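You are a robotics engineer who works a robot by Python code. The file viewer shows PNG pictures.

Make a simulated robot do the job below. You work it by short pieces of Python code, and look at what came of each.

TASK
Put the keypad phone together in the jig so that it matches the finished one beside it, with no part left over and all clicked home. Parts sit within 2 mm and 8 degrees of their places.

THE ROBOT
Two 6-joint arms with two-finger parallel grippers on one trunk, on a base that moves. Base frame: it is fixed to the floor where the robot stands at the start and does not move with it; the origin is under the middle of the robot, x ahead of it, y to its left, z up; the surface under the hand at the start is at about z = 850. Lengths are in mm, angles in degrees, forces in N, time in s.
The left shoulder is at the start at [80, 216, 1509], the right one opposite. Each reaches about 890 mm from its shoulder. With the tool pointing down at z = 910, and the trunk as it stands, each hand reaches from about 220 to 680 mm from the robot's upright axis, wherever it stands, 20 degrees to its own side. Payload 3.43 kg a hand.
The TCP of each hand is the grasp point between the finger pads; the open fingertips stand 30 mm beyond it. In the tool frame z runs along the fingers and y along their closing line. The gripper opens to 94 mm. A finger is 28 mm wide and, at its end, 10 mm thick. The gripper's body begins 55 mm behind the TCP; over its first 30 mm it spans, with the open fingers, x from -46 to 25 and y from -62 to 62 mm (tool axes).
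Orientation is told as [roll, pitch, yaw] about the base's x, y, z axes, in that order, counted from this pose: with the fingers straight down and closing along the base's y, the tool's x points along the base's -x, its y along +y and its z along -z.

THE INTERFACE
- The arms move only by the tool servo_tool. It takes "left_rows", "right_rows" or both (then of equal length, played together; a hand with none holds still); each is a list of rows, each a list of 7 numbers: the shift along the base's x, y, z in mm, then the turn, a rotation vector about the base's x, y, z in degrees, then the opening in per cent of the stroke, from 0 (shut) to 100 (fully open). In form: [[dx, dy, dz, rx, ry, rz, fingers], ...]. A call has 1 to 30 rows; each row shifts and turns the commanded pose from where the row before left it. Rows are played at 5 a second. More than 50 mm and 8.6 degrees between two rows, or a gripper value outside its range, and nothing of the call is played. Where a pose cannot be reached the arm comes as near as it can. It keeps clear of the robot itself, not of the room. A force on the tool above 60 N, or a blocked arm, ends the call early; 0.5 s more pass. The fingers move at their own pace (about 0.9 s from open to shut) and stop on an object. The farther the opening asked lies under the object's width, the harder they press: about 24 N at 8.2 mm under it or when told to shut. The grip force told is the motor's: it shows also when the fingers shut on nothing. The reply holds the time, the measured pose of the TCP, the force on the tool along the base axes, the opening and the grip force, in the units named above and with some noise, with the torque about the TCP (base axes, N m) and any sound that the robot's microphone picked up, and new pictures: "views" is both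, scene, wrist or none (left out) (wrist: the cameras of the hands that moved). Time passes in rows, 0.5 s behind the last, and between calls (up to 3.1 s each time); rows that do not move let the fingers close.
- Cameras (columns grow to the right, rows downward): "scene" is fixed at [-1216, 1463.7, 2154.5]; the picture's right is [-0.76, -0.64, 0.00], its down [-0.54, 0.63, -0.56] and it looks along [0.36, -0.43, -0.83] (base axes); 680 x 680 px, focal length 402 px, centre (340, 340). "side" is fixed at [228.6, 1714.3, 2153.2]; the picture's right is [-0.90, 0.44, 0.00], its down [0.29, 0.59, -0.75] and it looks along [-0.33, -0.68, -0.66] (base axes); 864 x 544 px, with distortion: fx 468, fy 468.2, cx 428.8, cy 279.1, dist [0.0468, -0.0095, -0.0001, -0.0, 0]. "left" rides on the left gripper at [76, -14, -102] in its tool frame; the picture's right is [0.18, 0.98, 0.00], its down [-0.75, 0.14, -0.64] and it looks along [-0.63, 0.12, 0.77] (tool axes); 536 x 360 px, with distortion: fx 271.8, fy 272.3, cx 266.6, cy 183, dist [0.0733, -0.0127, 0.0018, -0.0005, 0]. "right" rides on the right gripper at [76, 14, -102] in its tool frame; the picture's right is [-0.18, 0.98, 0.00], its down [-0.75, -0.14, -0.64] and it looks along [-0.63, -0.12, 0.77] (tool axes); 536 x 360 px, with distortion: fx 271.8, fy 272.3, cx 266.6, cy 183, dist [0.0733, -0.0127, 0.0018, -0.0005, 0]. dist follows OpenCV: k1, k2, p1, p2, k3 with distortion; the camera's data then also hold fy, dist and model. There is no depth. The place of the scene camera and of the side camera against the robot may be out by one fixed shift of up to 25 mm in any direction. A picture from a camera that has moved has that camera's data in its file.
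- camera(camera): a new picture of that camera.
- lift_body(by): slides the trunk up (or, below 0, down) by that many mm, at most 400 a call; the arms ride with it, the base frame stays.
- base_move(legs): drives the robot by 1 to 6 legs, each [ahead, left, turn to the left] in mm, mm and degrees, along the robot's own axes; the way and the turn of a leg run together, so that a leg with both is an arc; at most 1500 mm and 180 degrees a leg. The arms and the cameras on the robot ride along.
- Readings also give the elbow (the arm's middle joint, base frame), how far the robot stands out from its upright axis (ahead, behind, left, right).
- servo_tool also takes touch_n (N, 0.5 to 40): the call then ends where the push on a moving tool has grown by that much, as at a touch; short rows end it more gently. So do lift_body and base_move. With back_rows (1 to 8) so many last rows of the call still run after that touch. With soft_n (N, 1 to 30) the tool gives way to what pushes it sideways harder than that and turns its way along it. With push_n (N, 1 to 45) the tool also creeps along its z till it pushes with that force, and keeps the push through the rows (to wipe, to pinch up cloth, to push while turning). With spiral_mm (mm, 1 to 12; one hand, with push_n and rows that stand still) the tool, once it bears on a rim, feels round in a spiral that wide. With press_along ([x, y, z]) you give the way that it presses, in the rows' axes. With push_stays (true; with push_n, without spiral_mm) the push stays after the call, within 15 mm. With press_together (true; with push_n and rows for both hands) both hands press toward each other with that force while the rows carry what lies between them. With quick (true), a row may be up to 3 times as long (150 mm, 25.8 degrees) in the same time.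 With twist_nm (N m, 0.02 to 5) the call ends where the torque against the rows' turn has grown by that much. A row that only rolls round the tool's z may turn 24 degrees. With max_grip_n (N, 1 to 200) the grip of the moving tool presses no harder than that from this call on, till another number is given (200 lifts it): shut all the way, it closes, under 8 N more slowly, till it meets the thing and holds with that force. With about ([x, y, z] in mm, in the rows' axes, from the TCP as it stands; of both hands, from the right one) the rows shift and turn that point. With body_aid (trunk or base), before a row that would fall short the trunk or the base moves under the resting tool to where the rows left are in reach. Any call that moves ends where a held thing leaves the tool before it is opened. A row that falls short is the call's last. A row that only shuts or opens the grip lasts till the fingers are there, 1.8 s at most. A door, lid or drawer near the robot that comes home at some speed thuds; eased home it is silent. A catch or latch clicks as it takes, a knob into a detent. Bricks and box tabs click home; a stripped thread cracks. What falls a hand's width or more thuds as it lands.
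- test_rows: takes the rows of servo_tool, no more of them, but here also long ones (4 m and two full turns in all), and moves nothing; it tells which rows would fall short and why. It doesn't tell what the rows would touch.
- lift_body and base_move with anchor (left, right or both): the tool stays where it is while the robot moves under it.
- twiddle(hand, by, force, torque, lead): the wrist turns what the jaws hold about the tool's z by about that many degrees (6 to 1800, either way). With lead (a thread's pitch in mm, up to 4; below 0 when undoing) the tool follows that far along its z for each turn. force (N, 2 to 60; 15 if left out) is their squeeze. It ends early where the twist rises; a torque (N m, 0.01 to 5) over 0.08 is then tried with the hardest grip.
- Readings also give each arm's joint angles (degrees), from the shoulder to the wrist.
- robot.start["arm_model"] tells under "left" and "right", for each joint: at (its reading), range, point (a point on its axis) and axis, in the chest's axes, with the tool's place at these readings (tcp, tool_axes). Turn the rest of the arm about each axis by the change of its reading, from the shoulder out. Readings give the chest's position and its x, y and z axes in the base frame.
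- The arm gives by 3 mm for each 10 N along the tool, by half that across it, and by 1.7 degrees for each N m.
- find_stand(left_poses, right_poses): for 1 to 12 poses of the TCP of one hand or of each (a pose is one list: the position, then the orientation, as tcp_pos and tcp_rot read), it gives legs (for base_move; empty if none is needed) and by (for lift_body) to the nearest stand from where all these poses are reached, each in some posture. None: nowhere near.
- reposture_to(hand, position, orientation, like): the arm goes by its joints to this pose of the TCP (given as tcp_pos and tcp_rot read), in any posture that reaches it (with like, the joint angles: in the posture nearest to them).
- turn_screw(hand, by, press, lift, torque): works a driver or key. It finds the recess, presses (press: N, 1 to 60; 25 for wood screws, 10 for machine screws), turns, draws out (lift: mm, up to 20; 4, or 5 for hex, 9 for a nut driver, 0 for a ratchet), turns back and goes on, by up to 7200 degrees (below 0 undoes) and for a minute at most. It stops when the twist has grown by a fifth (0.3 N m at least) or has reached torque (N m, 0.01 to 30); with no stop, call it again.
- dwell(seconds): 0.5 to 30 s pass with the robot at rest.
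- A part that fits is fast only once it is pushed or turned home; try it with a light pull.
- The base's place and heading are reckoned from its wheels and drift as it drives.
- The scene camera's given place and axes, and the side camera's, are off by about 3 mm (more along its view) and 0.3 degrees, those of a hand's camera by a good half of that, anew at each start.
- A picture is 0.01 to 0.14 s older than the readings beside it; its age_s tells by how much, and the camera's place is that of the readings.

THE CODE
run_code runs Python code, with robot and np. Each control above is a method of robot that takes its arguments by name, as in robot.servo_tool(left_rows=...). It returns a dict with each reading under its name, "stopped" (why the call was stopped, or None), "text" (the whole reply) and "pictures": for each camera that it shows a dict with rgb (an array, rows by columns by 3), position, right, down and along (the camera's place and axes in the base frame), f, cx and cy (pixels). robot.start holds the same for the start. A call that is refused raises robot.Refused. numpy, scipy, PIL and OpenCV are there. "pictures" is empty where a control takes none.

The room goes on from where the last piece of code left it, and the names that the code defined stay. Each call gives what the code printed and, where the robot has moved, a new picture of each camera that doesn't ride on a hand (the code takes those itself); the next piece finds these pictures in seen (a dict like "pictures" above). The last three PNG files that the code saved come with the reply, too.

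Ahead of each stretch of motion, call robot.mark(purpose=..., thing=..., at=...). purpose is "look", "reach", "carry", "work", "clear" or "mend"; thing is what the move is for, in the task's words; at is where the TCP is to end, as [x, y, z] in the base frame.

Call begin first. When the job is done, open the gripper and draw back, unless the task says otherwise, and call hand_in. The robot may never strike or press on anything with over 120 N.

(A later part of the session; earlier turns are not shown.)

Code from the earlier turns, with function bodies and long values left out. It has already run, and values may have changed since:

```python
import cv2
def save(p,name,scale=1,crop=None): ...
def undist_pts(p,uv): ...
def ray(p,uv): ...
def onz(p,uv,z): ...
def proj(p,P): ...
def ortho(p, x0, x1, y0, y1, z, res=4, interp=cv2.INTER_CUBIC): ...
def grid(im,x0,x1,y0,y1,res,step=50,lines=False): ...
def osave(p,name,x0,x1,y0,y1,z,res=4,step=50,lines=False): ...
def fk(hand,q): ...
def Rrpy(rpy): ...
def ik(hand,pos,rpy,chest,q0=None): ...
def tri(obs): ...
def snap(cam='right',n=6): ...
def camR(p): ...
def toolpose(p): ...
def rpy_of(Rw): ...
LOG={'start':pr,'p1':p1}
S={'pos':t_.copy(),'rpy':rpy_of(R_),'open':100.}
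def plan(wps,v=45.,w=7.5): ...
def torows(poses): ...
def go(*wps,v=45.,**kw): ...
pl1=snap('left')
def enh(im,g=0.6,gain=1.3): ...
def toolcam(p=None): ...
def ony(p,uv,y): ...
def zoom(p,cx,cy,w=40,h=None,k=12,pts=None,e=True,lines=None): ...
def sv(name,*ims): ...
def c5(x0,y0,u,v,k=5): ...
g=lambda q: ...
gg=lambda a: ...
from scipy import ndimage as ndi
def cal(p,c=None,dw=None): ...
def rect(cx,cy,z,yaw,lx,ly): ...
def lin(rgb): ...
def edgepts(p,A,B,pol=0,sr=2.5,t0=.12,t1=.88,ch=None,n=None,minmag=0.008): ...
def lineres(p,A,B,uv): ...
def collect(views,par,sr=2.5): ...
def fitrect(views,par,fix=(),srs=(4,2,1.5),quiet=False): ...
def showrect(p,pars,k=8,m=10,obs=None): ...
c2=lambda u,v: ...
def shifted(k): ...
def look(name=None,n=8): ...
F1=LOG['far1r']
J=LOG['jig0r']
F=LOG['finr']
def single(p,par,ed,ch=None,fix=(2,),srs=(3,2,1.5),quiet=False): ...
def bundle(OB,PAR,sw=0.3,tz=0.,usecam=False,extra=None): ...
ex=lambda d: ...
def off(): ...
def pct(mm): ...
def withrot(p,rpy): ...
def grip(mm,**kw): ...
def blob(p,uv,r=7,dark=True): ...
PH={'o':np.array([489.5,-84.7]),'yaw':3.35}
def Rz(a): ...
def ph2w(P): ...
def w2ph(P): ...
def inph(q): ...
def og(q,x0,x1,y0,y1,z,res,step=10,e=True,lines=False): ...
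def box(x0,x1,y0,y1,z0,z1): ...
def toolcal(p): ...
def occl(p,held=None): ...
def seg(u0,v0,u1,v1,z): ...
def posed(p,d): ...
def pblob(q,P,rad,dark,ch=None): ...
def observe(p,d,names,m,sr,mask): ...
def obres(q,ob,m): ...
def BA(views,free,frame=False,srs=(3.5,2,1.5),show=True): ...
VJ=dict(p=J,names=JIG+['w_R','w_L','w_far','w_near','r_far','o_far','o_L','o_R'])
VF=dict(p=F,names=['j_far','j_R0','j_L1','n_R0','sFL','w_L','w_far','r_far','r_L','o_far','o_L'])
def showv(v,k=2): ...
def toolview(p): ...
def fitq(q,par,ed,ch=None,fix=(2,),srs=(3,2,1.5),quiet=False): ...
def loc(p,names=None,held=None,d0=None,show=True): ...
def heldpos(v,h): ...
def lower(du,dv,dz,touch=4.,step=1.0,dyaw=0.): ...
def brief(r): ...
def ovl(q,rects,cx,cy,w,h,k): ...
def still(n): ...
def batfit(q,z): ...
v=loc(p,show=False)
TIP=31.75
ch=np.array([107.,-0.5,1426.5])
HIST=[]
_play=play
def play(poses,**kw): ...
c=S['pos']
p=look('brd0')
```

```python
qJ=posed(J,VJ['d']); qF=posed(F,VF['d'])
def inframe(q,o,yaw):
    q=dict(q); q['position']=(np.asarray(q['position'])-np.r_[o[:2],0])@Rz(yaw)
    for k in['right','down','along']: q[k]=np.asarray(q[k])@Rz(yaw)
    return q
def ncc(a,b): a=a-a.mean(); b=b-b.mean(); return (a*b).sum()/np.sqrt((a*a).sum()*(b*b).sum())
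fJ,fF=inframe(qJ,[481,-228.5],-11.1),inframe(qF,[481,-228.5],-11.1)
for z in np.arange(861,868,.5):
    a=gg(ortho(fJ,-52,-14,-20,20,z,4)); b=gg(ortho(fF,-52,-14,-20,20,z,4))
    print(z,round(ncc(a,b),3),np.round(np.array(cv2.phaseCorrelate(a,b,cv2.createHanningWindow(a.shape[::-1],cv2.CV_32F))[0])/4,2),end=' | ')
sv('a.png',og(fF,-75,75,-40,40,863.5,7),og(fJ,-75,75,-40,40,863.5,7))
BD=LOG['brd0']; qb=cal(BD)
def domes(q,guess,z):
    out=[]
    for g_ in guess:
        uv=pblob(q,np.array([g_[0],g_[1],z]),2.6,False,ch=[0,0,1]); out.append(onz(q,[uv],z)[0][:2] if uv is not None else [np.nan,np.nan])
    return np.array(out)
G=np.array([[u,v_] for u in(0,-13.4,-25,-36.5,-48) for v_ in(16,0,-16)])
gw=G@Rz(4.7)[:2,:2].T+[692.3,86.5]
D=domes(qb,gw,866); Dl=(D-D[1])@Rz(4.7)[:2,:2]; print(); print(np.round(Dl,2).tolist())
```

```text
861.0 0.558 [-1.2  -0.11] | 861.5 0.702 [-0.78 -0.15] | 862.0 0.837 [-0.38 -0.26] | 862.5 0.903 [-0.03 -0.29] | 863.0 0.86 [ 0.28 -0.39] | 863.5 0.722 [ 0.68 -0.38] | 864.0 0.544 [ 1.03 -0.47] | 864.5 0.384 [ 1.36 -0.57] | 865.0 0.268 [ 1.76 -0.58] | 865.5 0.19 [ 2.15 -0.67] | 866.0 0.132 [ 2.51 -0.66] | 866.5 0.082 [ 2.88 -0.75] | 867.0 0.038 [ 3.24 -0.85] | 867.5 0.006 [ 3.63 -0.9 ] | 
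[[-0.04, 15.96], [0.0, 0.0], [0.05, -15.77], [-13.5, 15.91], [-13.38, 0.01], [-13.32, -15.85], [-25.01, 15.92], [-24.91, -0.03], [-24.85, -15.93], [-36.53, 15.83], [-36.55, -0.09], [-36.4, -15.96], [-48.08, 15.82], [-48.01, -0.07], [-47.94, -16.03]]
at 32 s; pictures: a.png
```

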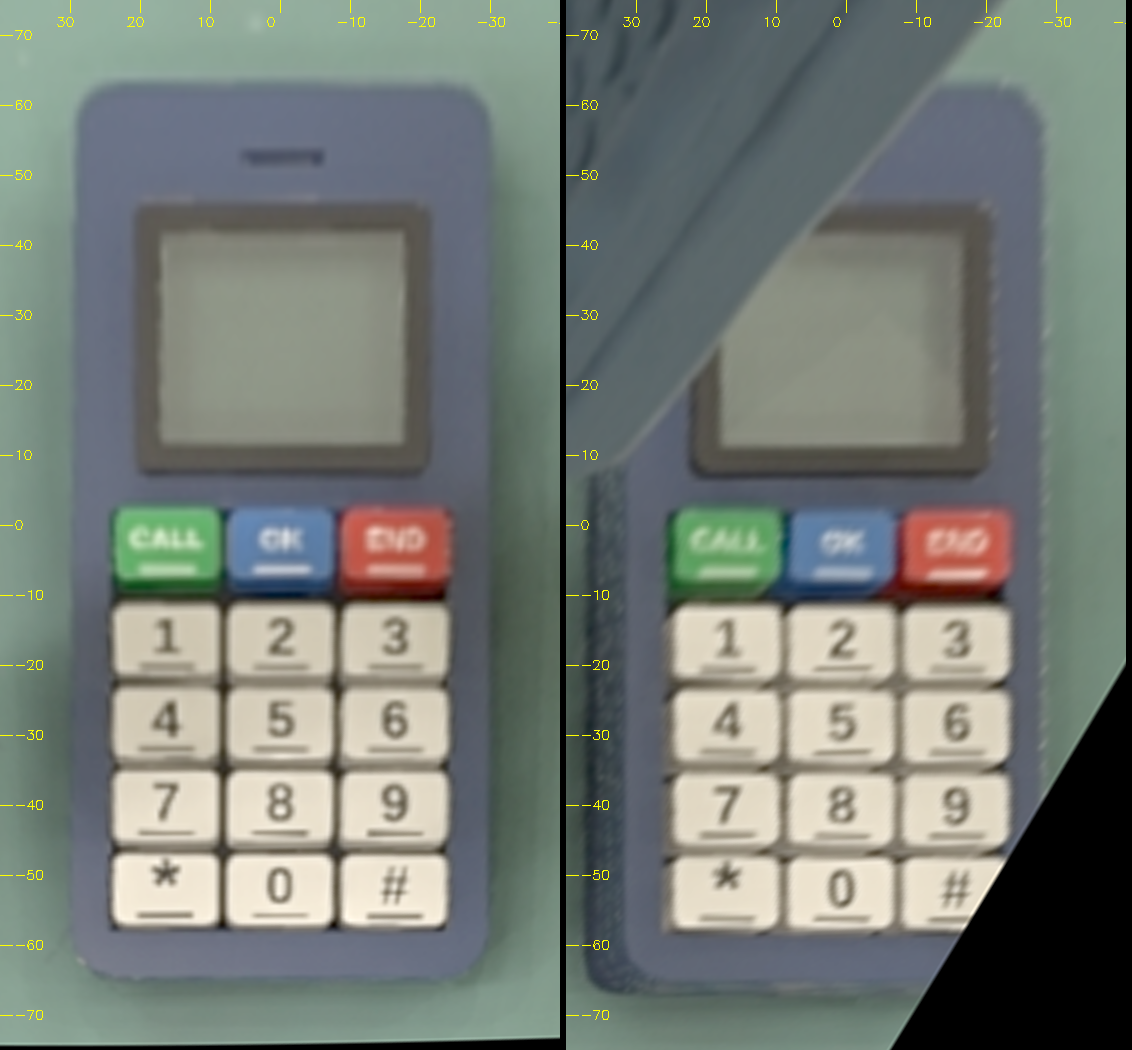

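```python
# pitch on the finished phone by autocorrelation-free method: underline centres
res=8; o=ortho(fF,-62,6,-28,28,862.5,res).astype(float).mean(2)
cols=[]
for vv in(16.4,0,-16.4):
    c0=int((28-vv)*res); pr_=o[:,c0-20:c0+20].mean(1); us=[]
    for uu in(-20.2,-32.1,-44,-55.8):
        i0=int((6-uu)*res); w=pr_[i0-9:i0+10]; w=np.clip(np.linspace(w[0],w[-1],19)-w,0,None)**2; us.append(6-(i0-9+(w*np.arange(19)).sum()/w.sum()+.5)/res)
    print(np.round(us,2),round((us[0]-us[3])/3,3))
pr_=o[int((6+13)*res):int((6+55)*res)].mean(0); gr=np.gradient(ndi.gaussian_filter1d(pr_,2))
from scipy.signal import find_peaks
print([round(28-(i+.5)/res,2) for i in find_peaks(np.abs(gr),height=4)[0]])
bo_=np.array([692.3,86.5]); 
zb=860.5
D=domes(qb,onz(qb,proj(qb,np.c_[D,np.full(15,866)]),zb)[:,:2],zb)
G=np.array([[u,v_] for u in(0,-14,-26,-38,-50) for v_ in(16.5,0,-16.5)])
def simfit(G,D):
    g_=G-G.mean(0); d=D-D.mean(0); zc=(g_[:,0]+1j*g_[:,1]); a=(np.conj(zc)*(d[:,0]+1j*d[:,1])).sum()/(abs(zc)**2).sum()
    o=D.mean(0)-np.array([(a*(G.mean(0)@[1,1j])).real,(a*(G.mean(0)@[1,1j])).imag]); return o,np.degrees(np.angle(a)),abs(a)
o_,yw,sc_=simfit(G,D); print(o_,yw,sc_); print(np.round((D-o_)@Rz(yw)[:2,:2]/sc_-G,2).tolist())
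fb=inframe(qb,o_,yw)
sv('a.png',og(fb,-65,72,-32,32,zb,8,5),og(fb,-65,72,-32,32,zb+2,8,5))
fl=inframe(pl1,o_,yw); f1=inframe(cal(F1),o_,yw)
sv('b.png',og(fl,0,72,0,40,zb,12,5),og(f1,0,72,-40,0,zb,12,5))
```

```text
[-19.61 -31.54 -43.67 -55.45] 11.946
[-19.81 -31.59 -43.64 -55.49] 11.896
[-19.77 -31.69 -43.73 -55.63] 11.953
[np.float64(23.69), np.float64(8.81), np.float64(7.44), np.float64(1.56), np.float64(-1.81), np.float64(-7.56), np.float64(-8.94), np.float64(-14.94), np.float64(-18.31), np.float64(-23.94)]
[695.02312406  86.27111166] 4.920974902089547 0.9981514099785785
[[-0.03, 0.02], [-0.06, -0.08], [-0.07, 0.03], [-0.03, 0.02], [0.03, -0.01], [0.02, -0.01], [-0.0, 0.07], [0.04, -0.01], [0.04, -0.04], [0.02, 0.02], [-0.06, -0.02], [0.03, -0.03], [0.01, 0.06], [0.01, 0.03], [0.03, -0.05]]
at 32 s; pictures: a.png, b.png
```

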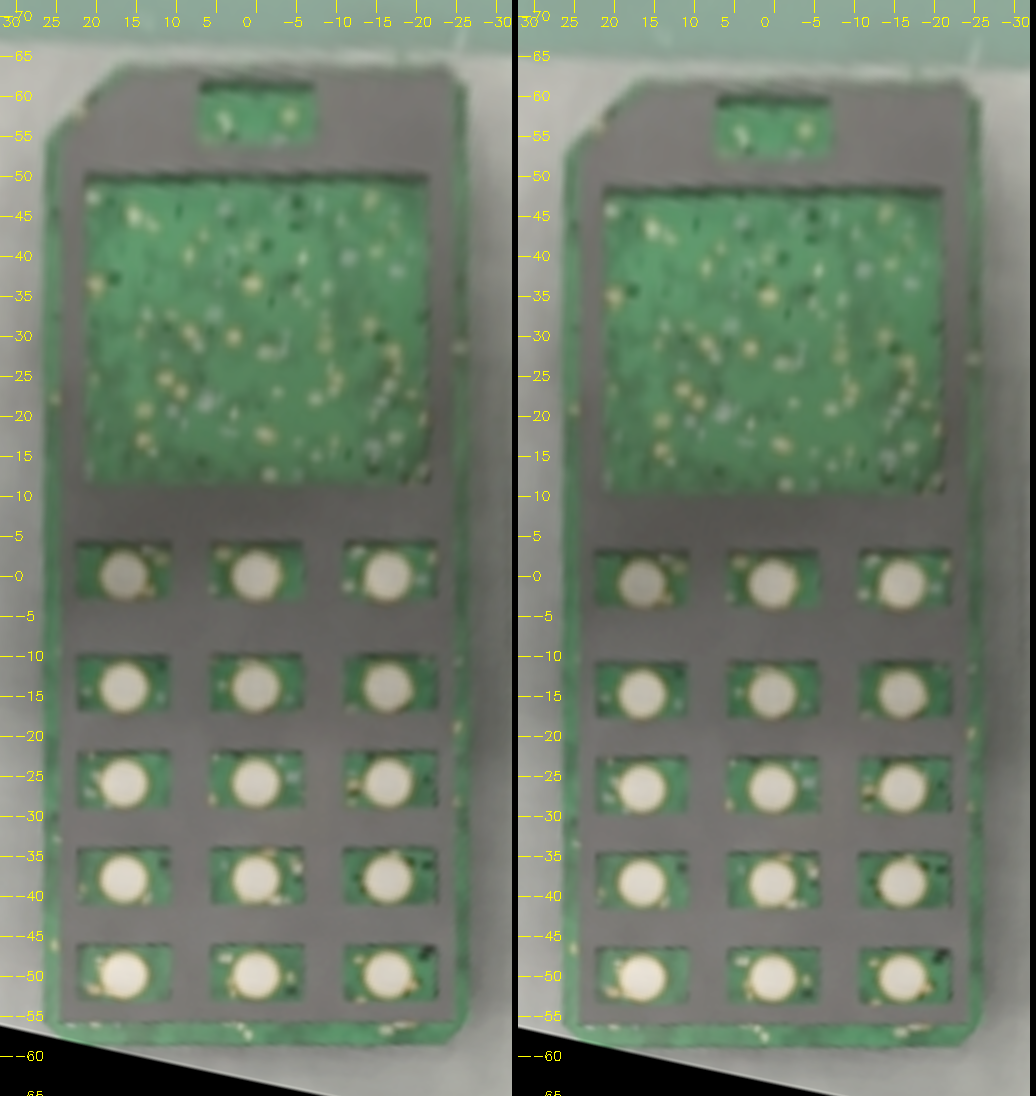

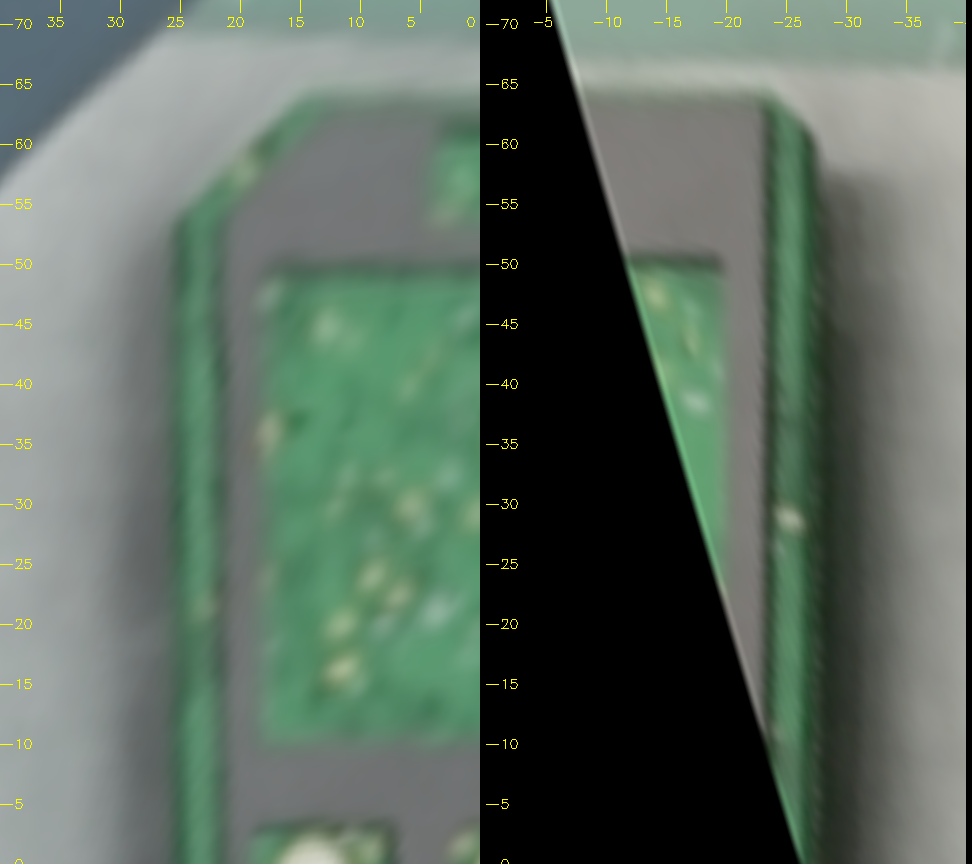

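```python
def boardpose(q,o,yaw,z,mask=None,use=None,G=G):
    o=np.array(o,float)
    for it in range(3):
        gw=G@Rz(yaw)[:2,:2].T+o; D=domes(q,gw,z); ok=~np.isnan(D[:,0])
        uv=proj(q,np.c_[gw,np.full(len(G),z)]); ok&=(uv[:,1]>9)
        if use is not None: ok&=use
        if mask is not None: ok&=np.array([not mask[int(np.clip(b,0,359)),int(np.clip(a,0,535))] for a,b in uv])
        o,yaw,sc_=simfit(G[ok],D[ok]); e=np.linalg.norm((D-o)@Rz(yaw)[:2,:2]/sc_-G,axis=1)
        if it and (e[ok]>.25).any(): ok&=e<max(.25,np.percentile(e[ok],70)); o,yaw,sc_=simfit(G[ok],D[ok])
        c=q['position']; P=c+(np.r_[o,z]-c)/sc_; o=P[:2]; z=P[2]
    return np.r_[o,z,yaw],int(ok.sum()),round(float(np.sqrt(np.mean(e[ok]**2))),3)
bp,n_,e_=boardpose(qb,o_,yw,860.5); print(bp,n_,e_)
tg=np.r_[bp[:2],bp[2]+TIP+3.6]+Rz(bp[3])@[2,0,0]
dyaw=bp[3]-rpy_of(BD['R'])[2]
go((S['pos']+tg-BD['read'],S['rpy']+[0,0,dyaw],pct(50.8)),v=7)
p=look('brd1'); q=cal(p); bp,n_,e_=boardpose(q,bp[:2],bp[3],bp[2],occl(p)); print(bp,n_,e_)
print('tcp in board frame',(p['read']-bp[:3])@Rz(bp[3]),'dyaw',rpy_of(p['R'])[2]-bp[3])
save(p,'r.png',4,(170,0,370,200))
```

```text
[695.16843365  86.2560578  860.22084371   4.92143446] 15 0.055
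t 33.7 | pos [697.2, 85.5, 895.1] F [-0.8, -0.1, -0.1] T [-0.02, -0.03, 0.0] w 56.5 gf 0.2 q6 -77.2 trunk 80.0
cam-read [-0.6 -0.4  0.9] read-cmd [ 1.34 -1.13 -0.87] rpy cam [0.02 0.22 4.79] read [0.  0.3 4.8]
[695.94217655  86.86888374 859.64083368   4.77316343] 15 0.057
tcp in board frame [ 1.13955494 -1.46880123 35.45916632] dyaw 0.014690776194132837
at 34 s; pictures: scene, side, r.png
```

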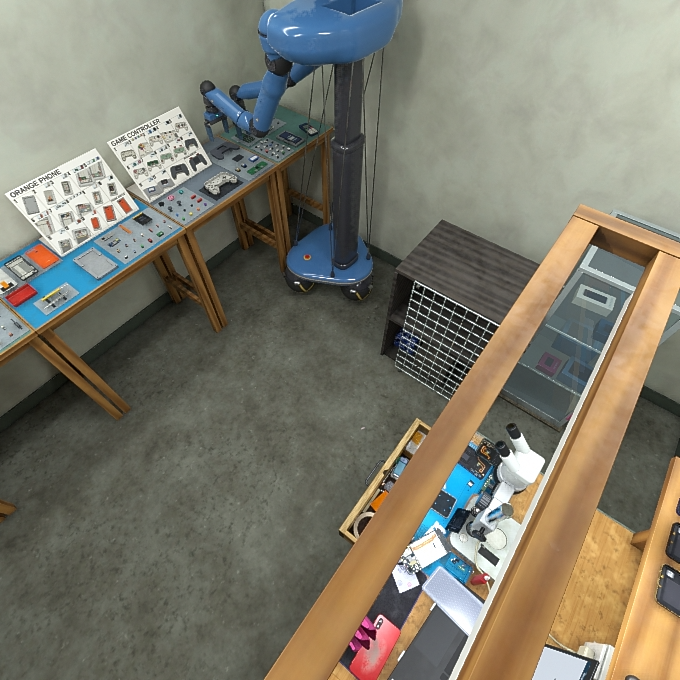

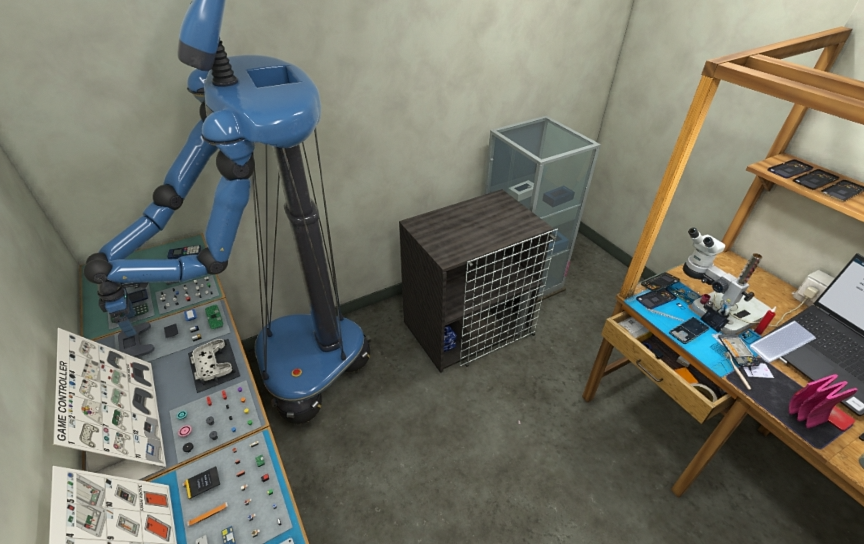

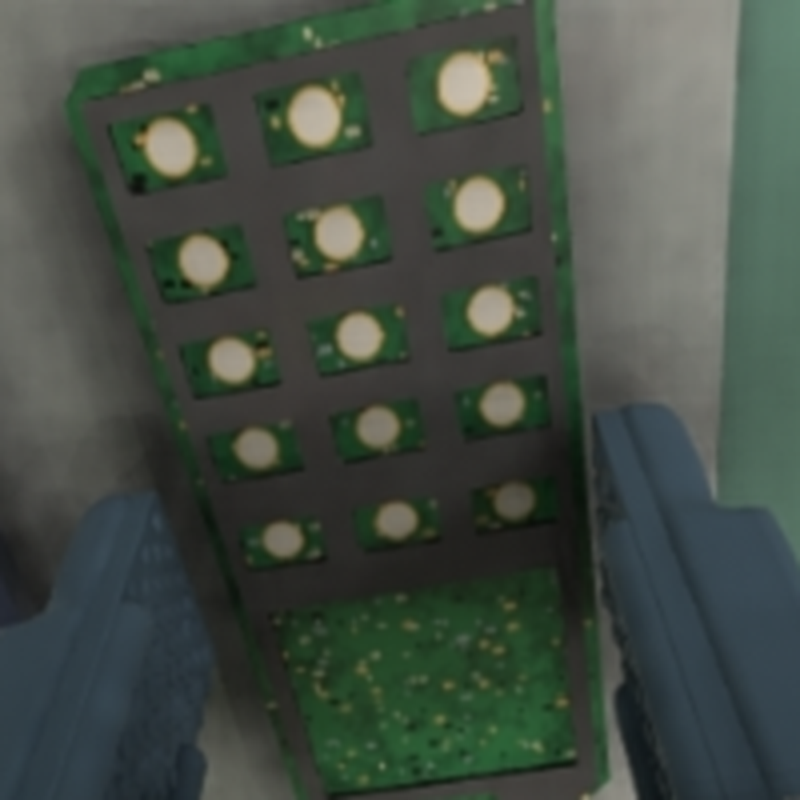

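```python
def rel(d,yaw,dyaw=0,n=2,**kw):
    c=S['pos']; d=Rz(yaw)@np.array(d,float)
    return play([(c+d*(i+1)/n,S['rpy']+[0,0,dyaw*(i+1)/n],S['open']) for i in range(n)],**kw)
rel([.7,1.47,-1.2],bp[3])
p=look('brd2'); q=cal(p); bp,n_,e_=boardpose(q,bp[:2],bp[3],bp[2],occl(p)); print(bp,n_,e_)
print('tcp in board frame',(p['read']-bp[:3])@Rz(bp[3]),'dyaw',rpy_of(p['R'])[2]-bp[3])
save(p,'r.png',4,(170,0,370,200))
```

```text
t 34.6 | pos [697.8, 87.4, 895.2] F [0.4, -0.2, 0.2] T [0.02, 0.01, 0.01] w 51.4 gf 0.2 q6 -75.7 trunk 80.0
cam-read [-1.44 -0.85 -0.33] read-cmd [ 1.36 -0.75  0.43] rpy cam [-0.06  0.26  4.87] read [0.  0.3 4.8]
[695.67408916  86.83227773 860.81477288   4.8871584 ] 15 0.059
tcp in board frame [ 2.16654823  0.38454424 34.38522712] dyaw -0.015249955556746464
at 35 s; pictures: scene, side, r.png
```

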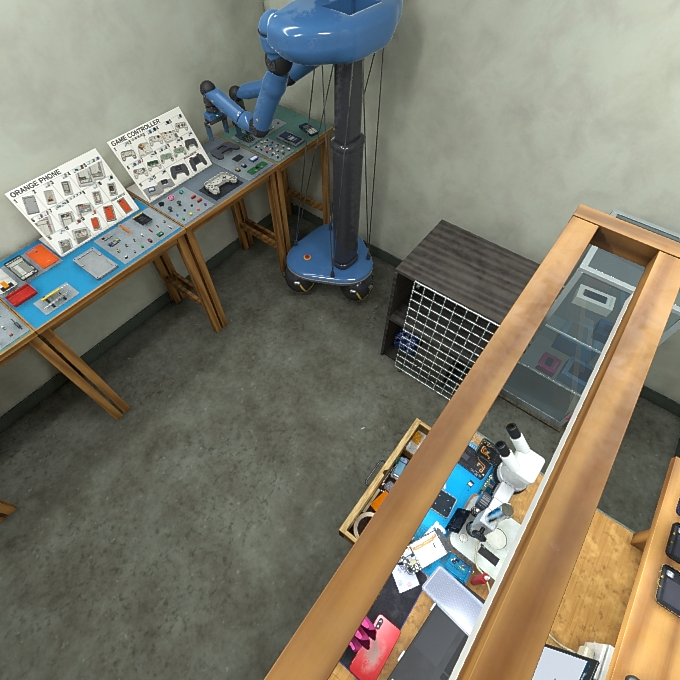

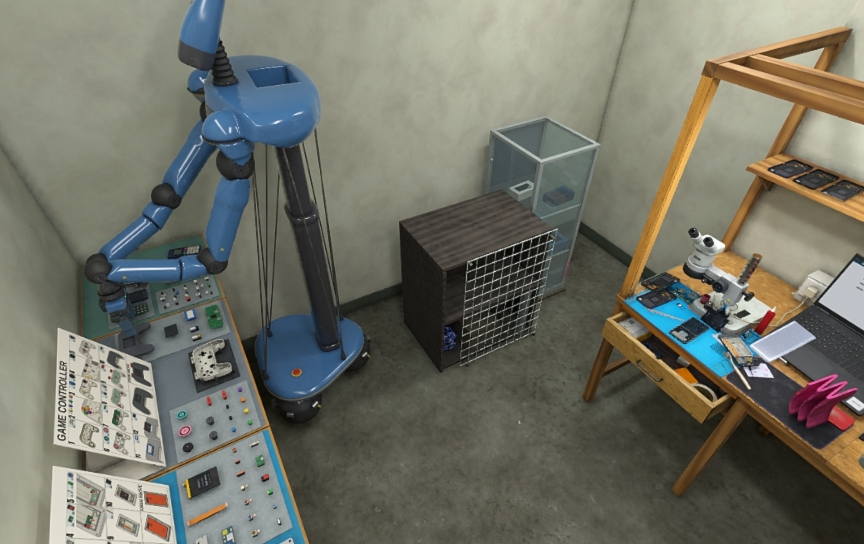

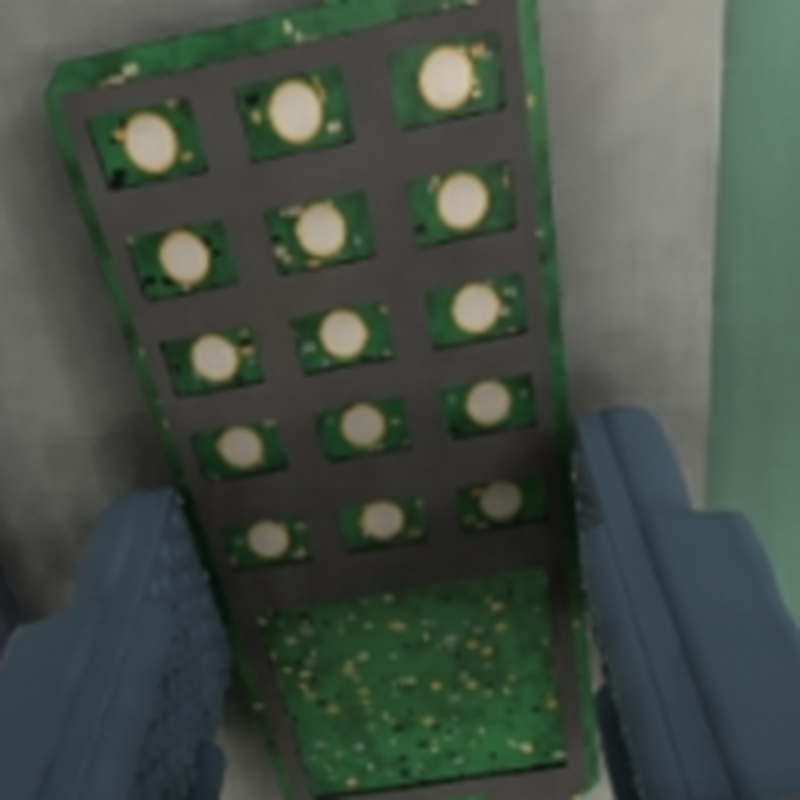

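```python
r=lower(0,-.25,4.4,touch=2.,step=.6)
p=look('brd3'); q=cal(p); bp,n_,e_=boardpose(q,bp[:2],bp[3],bp[2],occl(p)); print(bp,n_,e_)
print('tcp in board frame',(p['read']-bp[:3])@Rz(bp[3]),'dyaw',rpy_of(p['R'])[2]-bp[3])
```

```text
t 36.8 | pos [697.5, 88.3, 893.4] F [-1.1, -0.6, 2.0] T [0.03, -0.02, -0.02] w 51.4 gf 0.0 q6 -74.1 trunk 80.0
   >> stopped in row 9 (right hand): the force on the tool changed by as much as was asked; the commanded pose now lies on the row's line, as far along as the tool got
cam-read [ 0.25 -0.33 -0.07] read-cmd [1.05 0.4  0.  ] rpy cam [-0.01  0.21  4.89] read [0.  0.3 4.8]
[695.63248914  87.30890906 861.59056199   4.80995865] 15 0.061
tcp in board frame [ 1.94403806  0.83100788 31.80943801] dyaw 0.07505039075264097
at 37 s; pictures: scene, side
```

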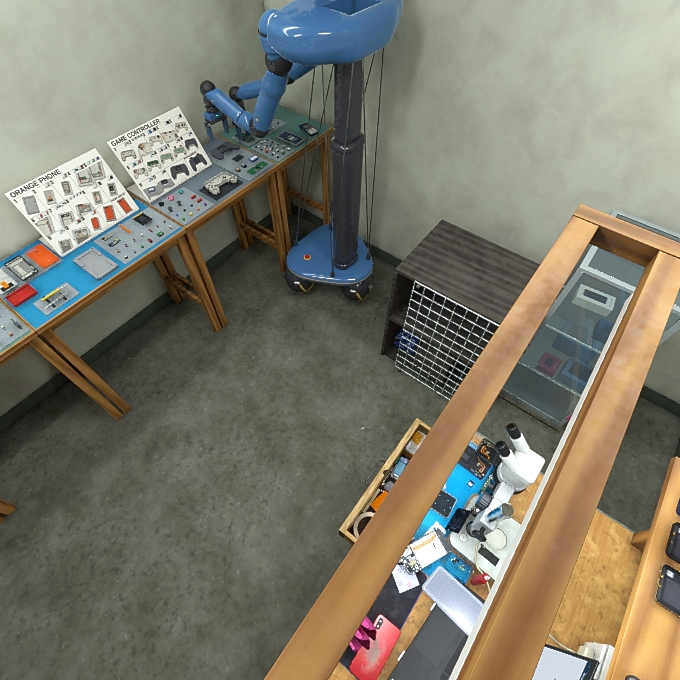

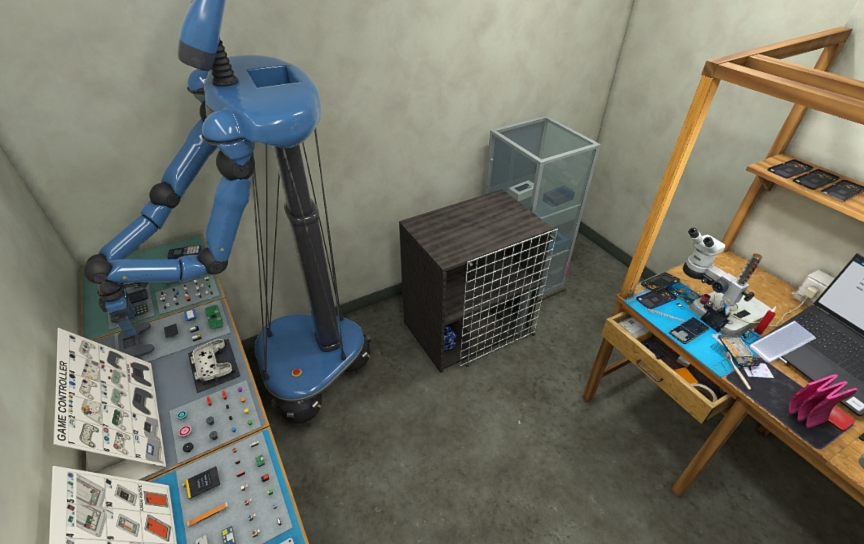

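```python
grip(41)
p=look('brd4'); tv=toolview(p)
hbd,n_,e_=boardpose(tv,[-2,0],0,-31.8,occl(p)); print(hbd,n_,e_)
save(p,'r.png',4,(170,0,370,200))
```

```text
t 37.7 | pos [697.5, 88.1, 893.4] F [0.6, 0.3, -0.1] T [0.0, 0.03, 0.05] w 47.9 gf 18.9 q6 -74.3 trunk 80.0
cam-read [ 0.11 -0.3  -0.03] read-cmd [1.05 0.2  0.  ] rpy cam [0.   0.17 4.88] read [0.  0.3 4.8]
[ -1.88009173  -0.05362825 -31.86347499  -0.15552112] 15 0.054
at 38 s; pictures: scene, side, r.png
```

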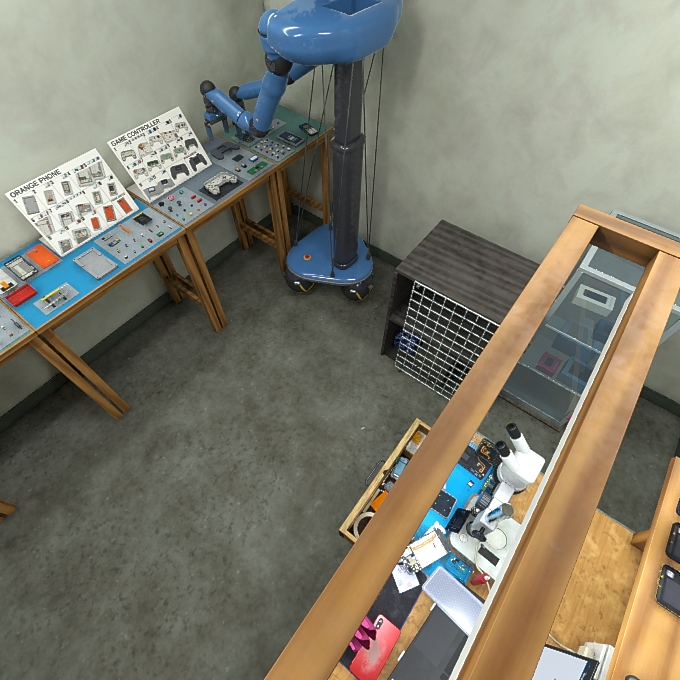

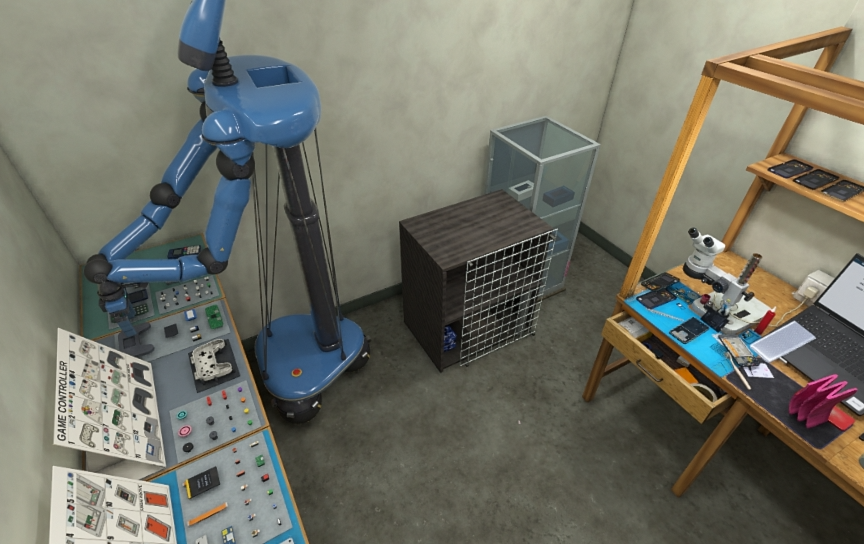

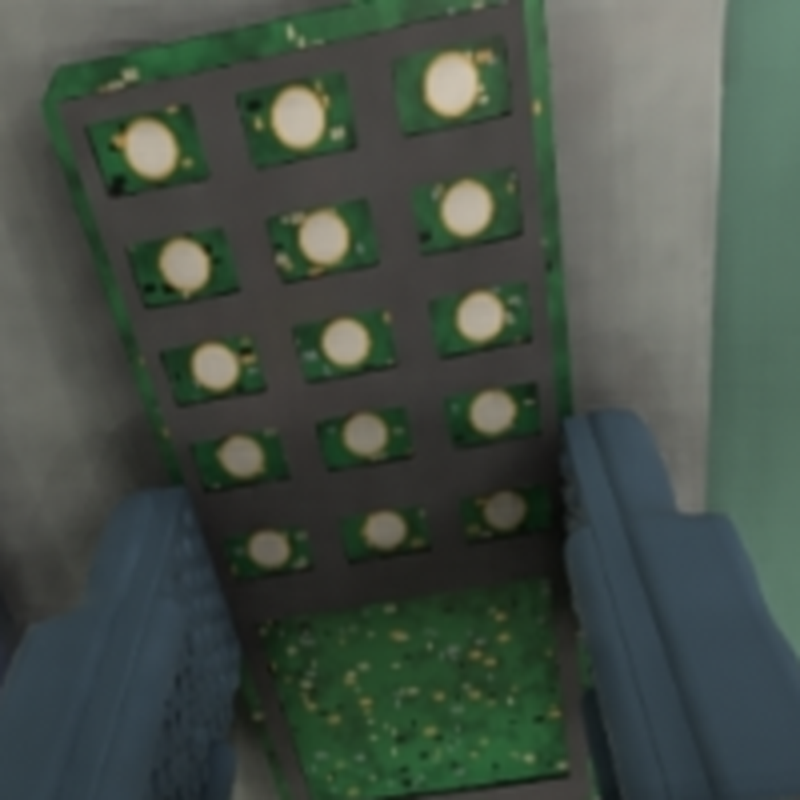

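```python
bp0=boardpose(qb,o_,yw,860.3)[0]; fb=inframe(qb,bp0[:2],bp0[3])
gr_=[-1,2,-1]
pc,_=fitq(fb,[2.8,0,bp0[2],0,123.2,53],{0:(1,.05,.9),1:(1,.1,.7),2:(1,.15,.95),3:(1,.1,.9)},gr_,srs=(2,1.5))
robot.mark(purpose='carry',thing='board',at=[490,-84.5,898])
o=S['open']; c=S['pos']; y0=S['rpy'][2]
T=ph2w([-.9,0,903.8])
go((c+[-2,-1,12],[0,0,y0],o),(c+[-25,-20,24],[0,0,y0],o),(T+[25,20,13],[0,0,3.5],o),(T,[0,0,3.5],o),v=40)
p=look('brd5'); hbd,n_,e_=boardpose(toolview(p),hbd[:2],hbd[3],hbd[2],occl(p)); print(hbd,n_,e_)
brdbox=box(-63,62,-27,27,30,33.5)
v=loc(p,held=brdbox)
def boardin(v,hbd,uc=2.8):
    h=np.r_[hbd[:3]]+Rz(hbd[3])@[uc,0,0]; return np.r_[heldpos(v,h),rpy_of(v['q']['TR'])[2]+hbd[3]-PH['yaw']]
print(boardin(v,hbd)); sv('a.png',showv(v))
```

```text
[ 2.8700e+00 -6.0000e-02  8.6022e+02 -1.0000e-02  1.2316e+02  5.3420e+01]  res [(0, 107, -0.02), (1, 0, None), (2, 106, 0.0), (3, 55, 0.0)]
t 40.0 | pos [491.9, -85.9, 904.8] F [-0.2, -1.0, -0.7] T [0.02, 0.02, -0.04] w 47.9 gf 18.5 q6 -104.7 trunk 80.0
cam-read [-0.78  0.27 -0.21] read-cmd [ 1.96 -1.4   1.  ] rpy cam [ 0.21 -0.03  3.37] read [0.2 0.  3.4]
[ -1.77569771  -0.09122775 -32.18474981  -0.15108063] 14 0.133
 d [-0.29  0.1  -1.03  0.05 -0.   -0.12] sd [0.16 0.14 0.23] [('j_R0', 0.03), ('j_L0', 0.03), ('n_R0', 0.16), ('n_L0', -0.12)]
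 true tool (phone frame) [ 6.9000e-01 -1.4000e+00  9.0377e+02] rpy [ 0.26 -0.03  3.25]  true-cmd [ 1.67 -1.3  -0.03]
[ 1.73504369e+00 -1.35032672e+00  8.71589587e+02 -2.50310383e-01]
at 40 s; pictures: scene, side, a.png
```

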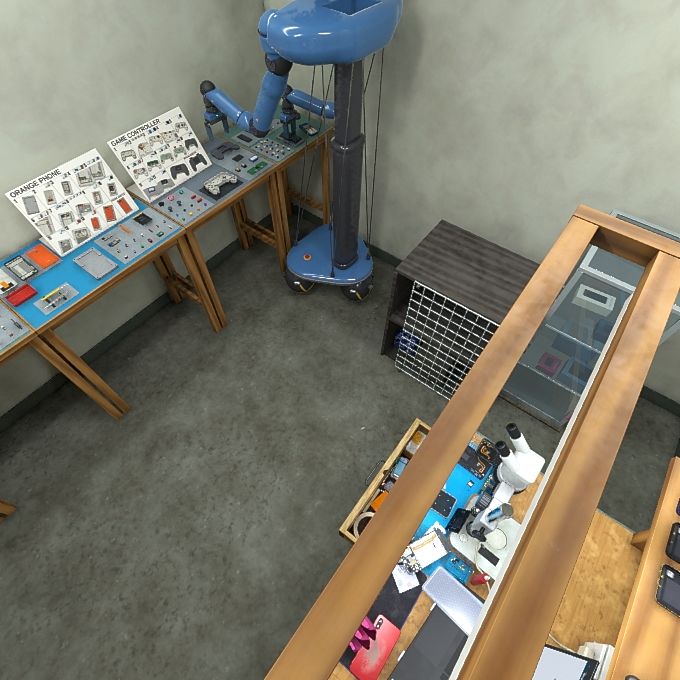

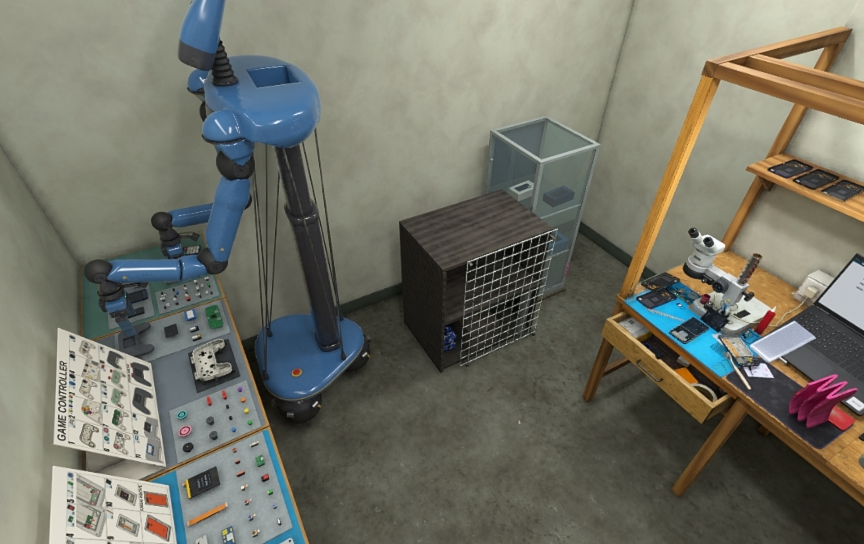

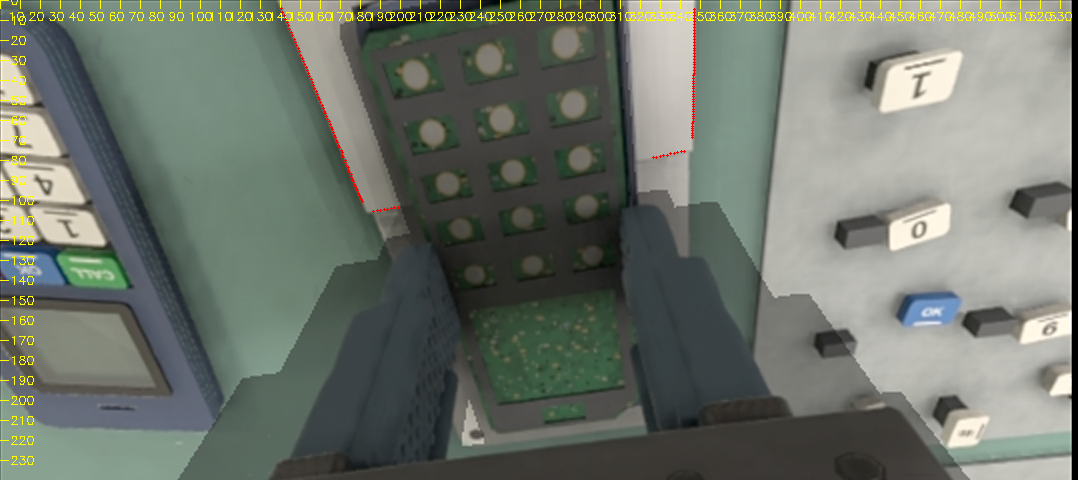

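```python
def patchshift(q1,q2,x0,x1,y0,y1,z,ch=None,res=4):
    a=ortho(q1,x0,x1,y0,y1,z,res).astype(np.float32); b=ortho(q2,x0,x1,y0,y1,z,res).astype(np.float32)
    f=lambda a:(a.mean(2) if ch is None else a@np.array(ch,np.float32))
    a,b=f(a),f(b); hp=lambda a:a-ndi.gaussian_filter(a,8)
    W=np.eye(2,3,dtype=np.float32)
    cc,W=cv2.findTransformECC(hp(a),hp(b),W,cv2.MOTION_TRANSLATION,(3,60,1e-5),None,3)
    return np.array([-W[1,2]/res,-W[0,2]/res]),round(cc,2)
t4,t5=toolview(LOG['brd4']),toolview(LOG['brd5'])
for rg in[(12,45,-18,18),(-22,-8,-22,22),(-56,-34,-22,22)]:
    print(rg,patchshift(t4,t5,*rg,-31.8,gr_ if rg[0]<0 else None))
hb4=boardpose(t4,[-2,0],0,-31.8,occl(LOG['brd4']))[0]
b_=boardin(v,hb4,2.87); print(b_)
```

```text
(12, 45, -18, 18) (array([-0.06201901,  0.01114218], dtype=float32), 0.99)
(-22, -8, -22, 22) (array([0.0142119 , 0.04930208], dtype=float32), 0.98)
(-56, -34, -22, 22) (array([0.08310576, 0.00266449], dtype=float32), 0.99)
[ 1.70052343e+00 -1.31452871e+00  8.71911007e+02 -2.54750878e-01]
at 40 s; pictures: none, as the robot has not moved
```

```python
rel([-1.7,1.31,-2.9],PH['yaw'],dyaw=.25)
p=look('brd6'); v=loc(p,held=brdbox); b_=boardin(v,hb4,2.87); print(np.round(b_,2))
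save(enh(p['rgb']),'r.png',4,(130,0,370,230))
```

```text
t 40.8 | pos [488.3, -83.6, 899.9] F [-0.4, 0.4, 0.9] T [0.0, 0.02, 0.04] w 47.9 gf 19.0 q6 -104.0 trunk 80.0
cam-read [0.19 0.79 1.58] read-cmd [ 0.13 -0.3  -1.  ] rpy cam [ 0.17 -0.02  3.96] read [0.2 0.1 3.8]
 d [ 1.01 -0.2   0.    0.06 -0.01 -0.17] sd [0.16 0.14 0.22] [('j_R0', 0.0), ('j_L0', 0.03), ('n_R0', 0.19), ('n_L0', -0.24)]
 true tool (phone frame) [-1.490e+00  7.400e-01  8.999e+02] rpy [ 0.23 -0.03  3.79]  true-cmd [ 1.14 -0.5  -1.  ]
[-4.8000e-01  8.2000e-01  8.6804e+02  2.8000e-01]
at 41 s; pictures: scene, side, r.png
```

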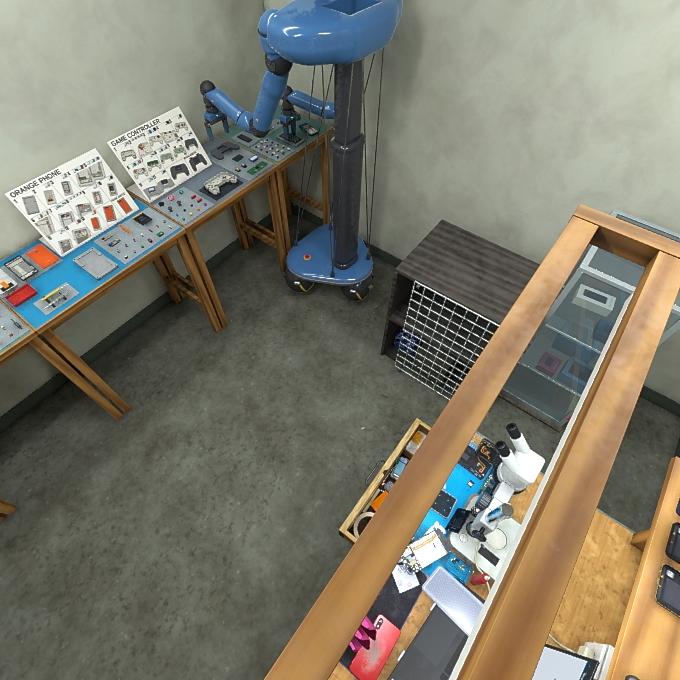

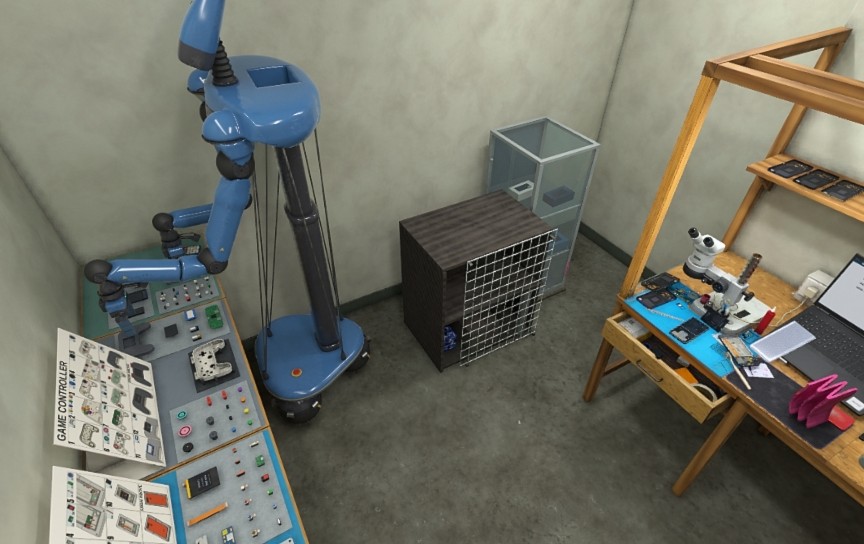

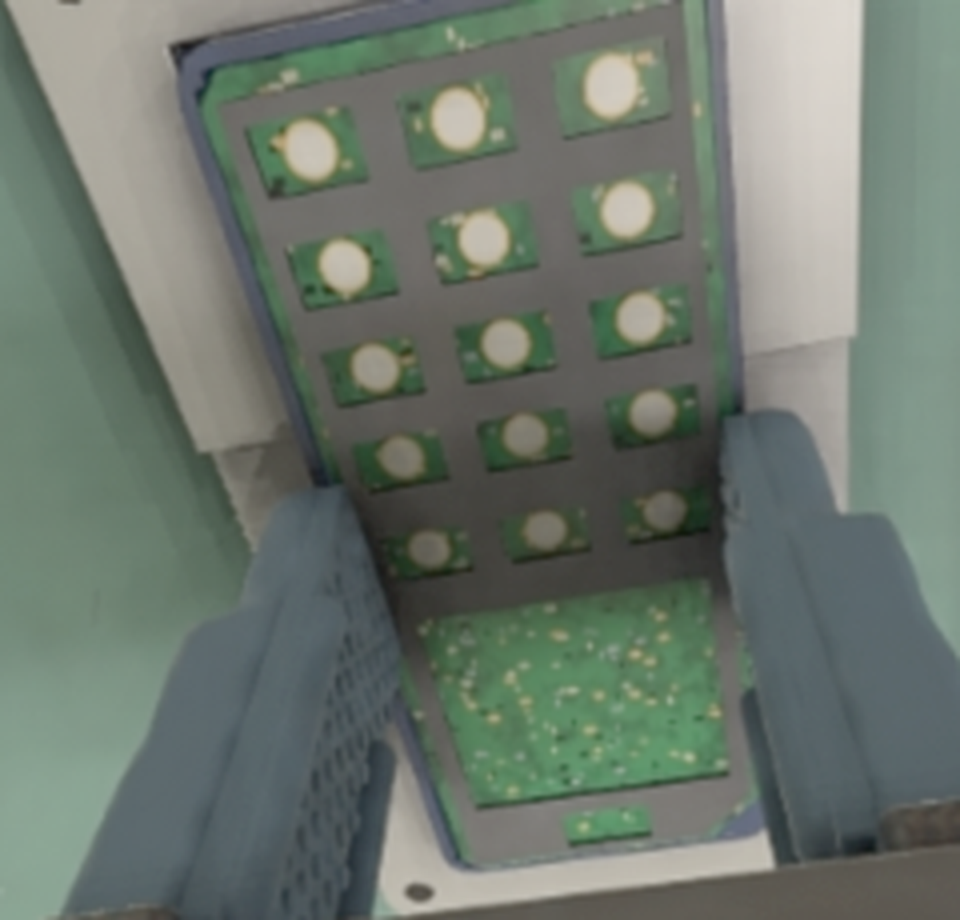

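```python
rel([.4,-.65,0],PH['yaw'],dyaw=-.22)
p=look('brd7'); v=loc(p,held=brdbox); b_=boardin(v,hb4,2.87); print(np.round(b_,2))
```

```text
t 41.6 | pos [489.8, -84.2, 899.9] F [0.6, 0.9, -0.5] T [0.03, -0.01, -0.02] w 47.9 gf 19.3 q6 -103.9 trunk 80.0
cam-read [-0.56 -0.92  1.11] read-cmd [ 1.19 -0.28 -1.  ] rpy cam [ 0.28 -0.06  3.81] read [0.2 0.1 3.8]
 d [-0.33 -1.01 -0.65  0.03  0.   -0.08] sd [0.15 0.13 0.22] [('j_R0', -0.01), ('j_L0', 0.02), ('n_R0', 0.17), ('n_L0', -0.15)]
 true tool (phone frame) [-1.4100e+00 -6.7000e-01  8.9925e+02] rpy [ 0.31 -0.06  3.72]  true-cmd [ 0.86 -1.28 -1.65]
[-3.9000e-01 -5.5000e-01  8.6738e+02  2.2000e-01]
at 42 s; pictures: scene, side
```

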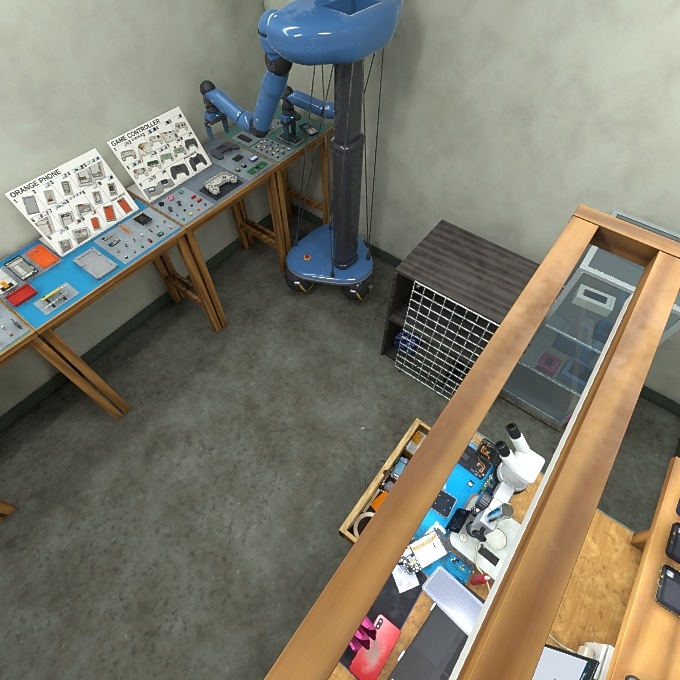

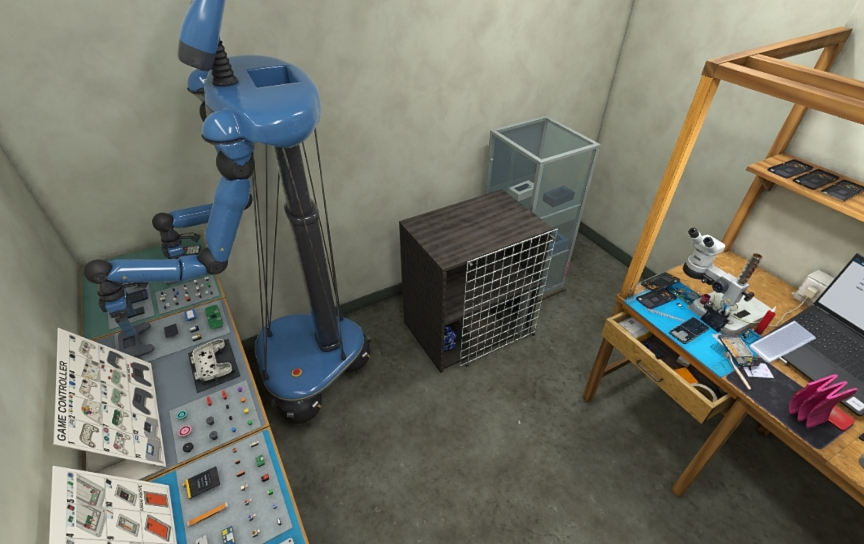

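```python
r=lower(.3,.3,3.5,touch=4.,step=.6,dyaw=-.1)
p=look('brd8'); v=loc(p,held=brdbox); b_=boardin(v,hb4,2.87); print(np.round(b_,2))
t5=toolview(p)
for rg in[(12,45,-18,18),(-22,-8,-22,22),(-56,-34,-22,22)]:
    print(rg,patchshift(t4,t5,*rg,-31.8,gr_ if rg[0]<0 else None))
save(enh(p['rgb']),'r.png',4,(130,0,370,230))
```

```text
t 43.6 | pos [489.4, -82.9, 899.1] F [-0.1, 1.2, 1.6] T [-0.04, 0.0, -0.01] w 47.9 gf 19.2 q6 -103.8 trunk 80.0
   >> stopped in row 7 (right hand): the force on the tool changed by as much as was asked; the commanded pose now lies on the row's line, as far along as the tool got
cam-read [ 0.38 -1.54  0.42] read-cmd [0.51 0.7  0.  ] rpy cam [ 0.25 -0.06  3.38] read [ 0.1 -0.1  3.3]
 d [ 0.16 -1.38 -0.7   0.04 -0.01 -0.11] sd [0.15 0.13 0.22] [('j_R0', 0.02), ('j_L0', 0.06), ('n_R0', 0.21), ('n_L0', -0.19)]
 true tool (phone frame) [-1.270e+00  2.500e-01  8.984e+02] rpy [ 0.29 -0.07  3.27]  true-cmd [ 0.67 -0.67 -0.7 ]
[-2.3000e-01  3.5000e-01  8.6653e+02 -2.4000e-01]
(12, 45, -18, 18) (array([-0.12705186,  0.01977179], dtype=float32), 0.98)
(-22, -8, -22, 22) (array([0.07873408, 0.03598205], dtype=float32), 0.98)
(-56, -34, -22, 22) (array([ 0.15196753, -0.00143009], dtype=float32), 0.99)
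at 44 s; pictures: scene, side, r.png
```

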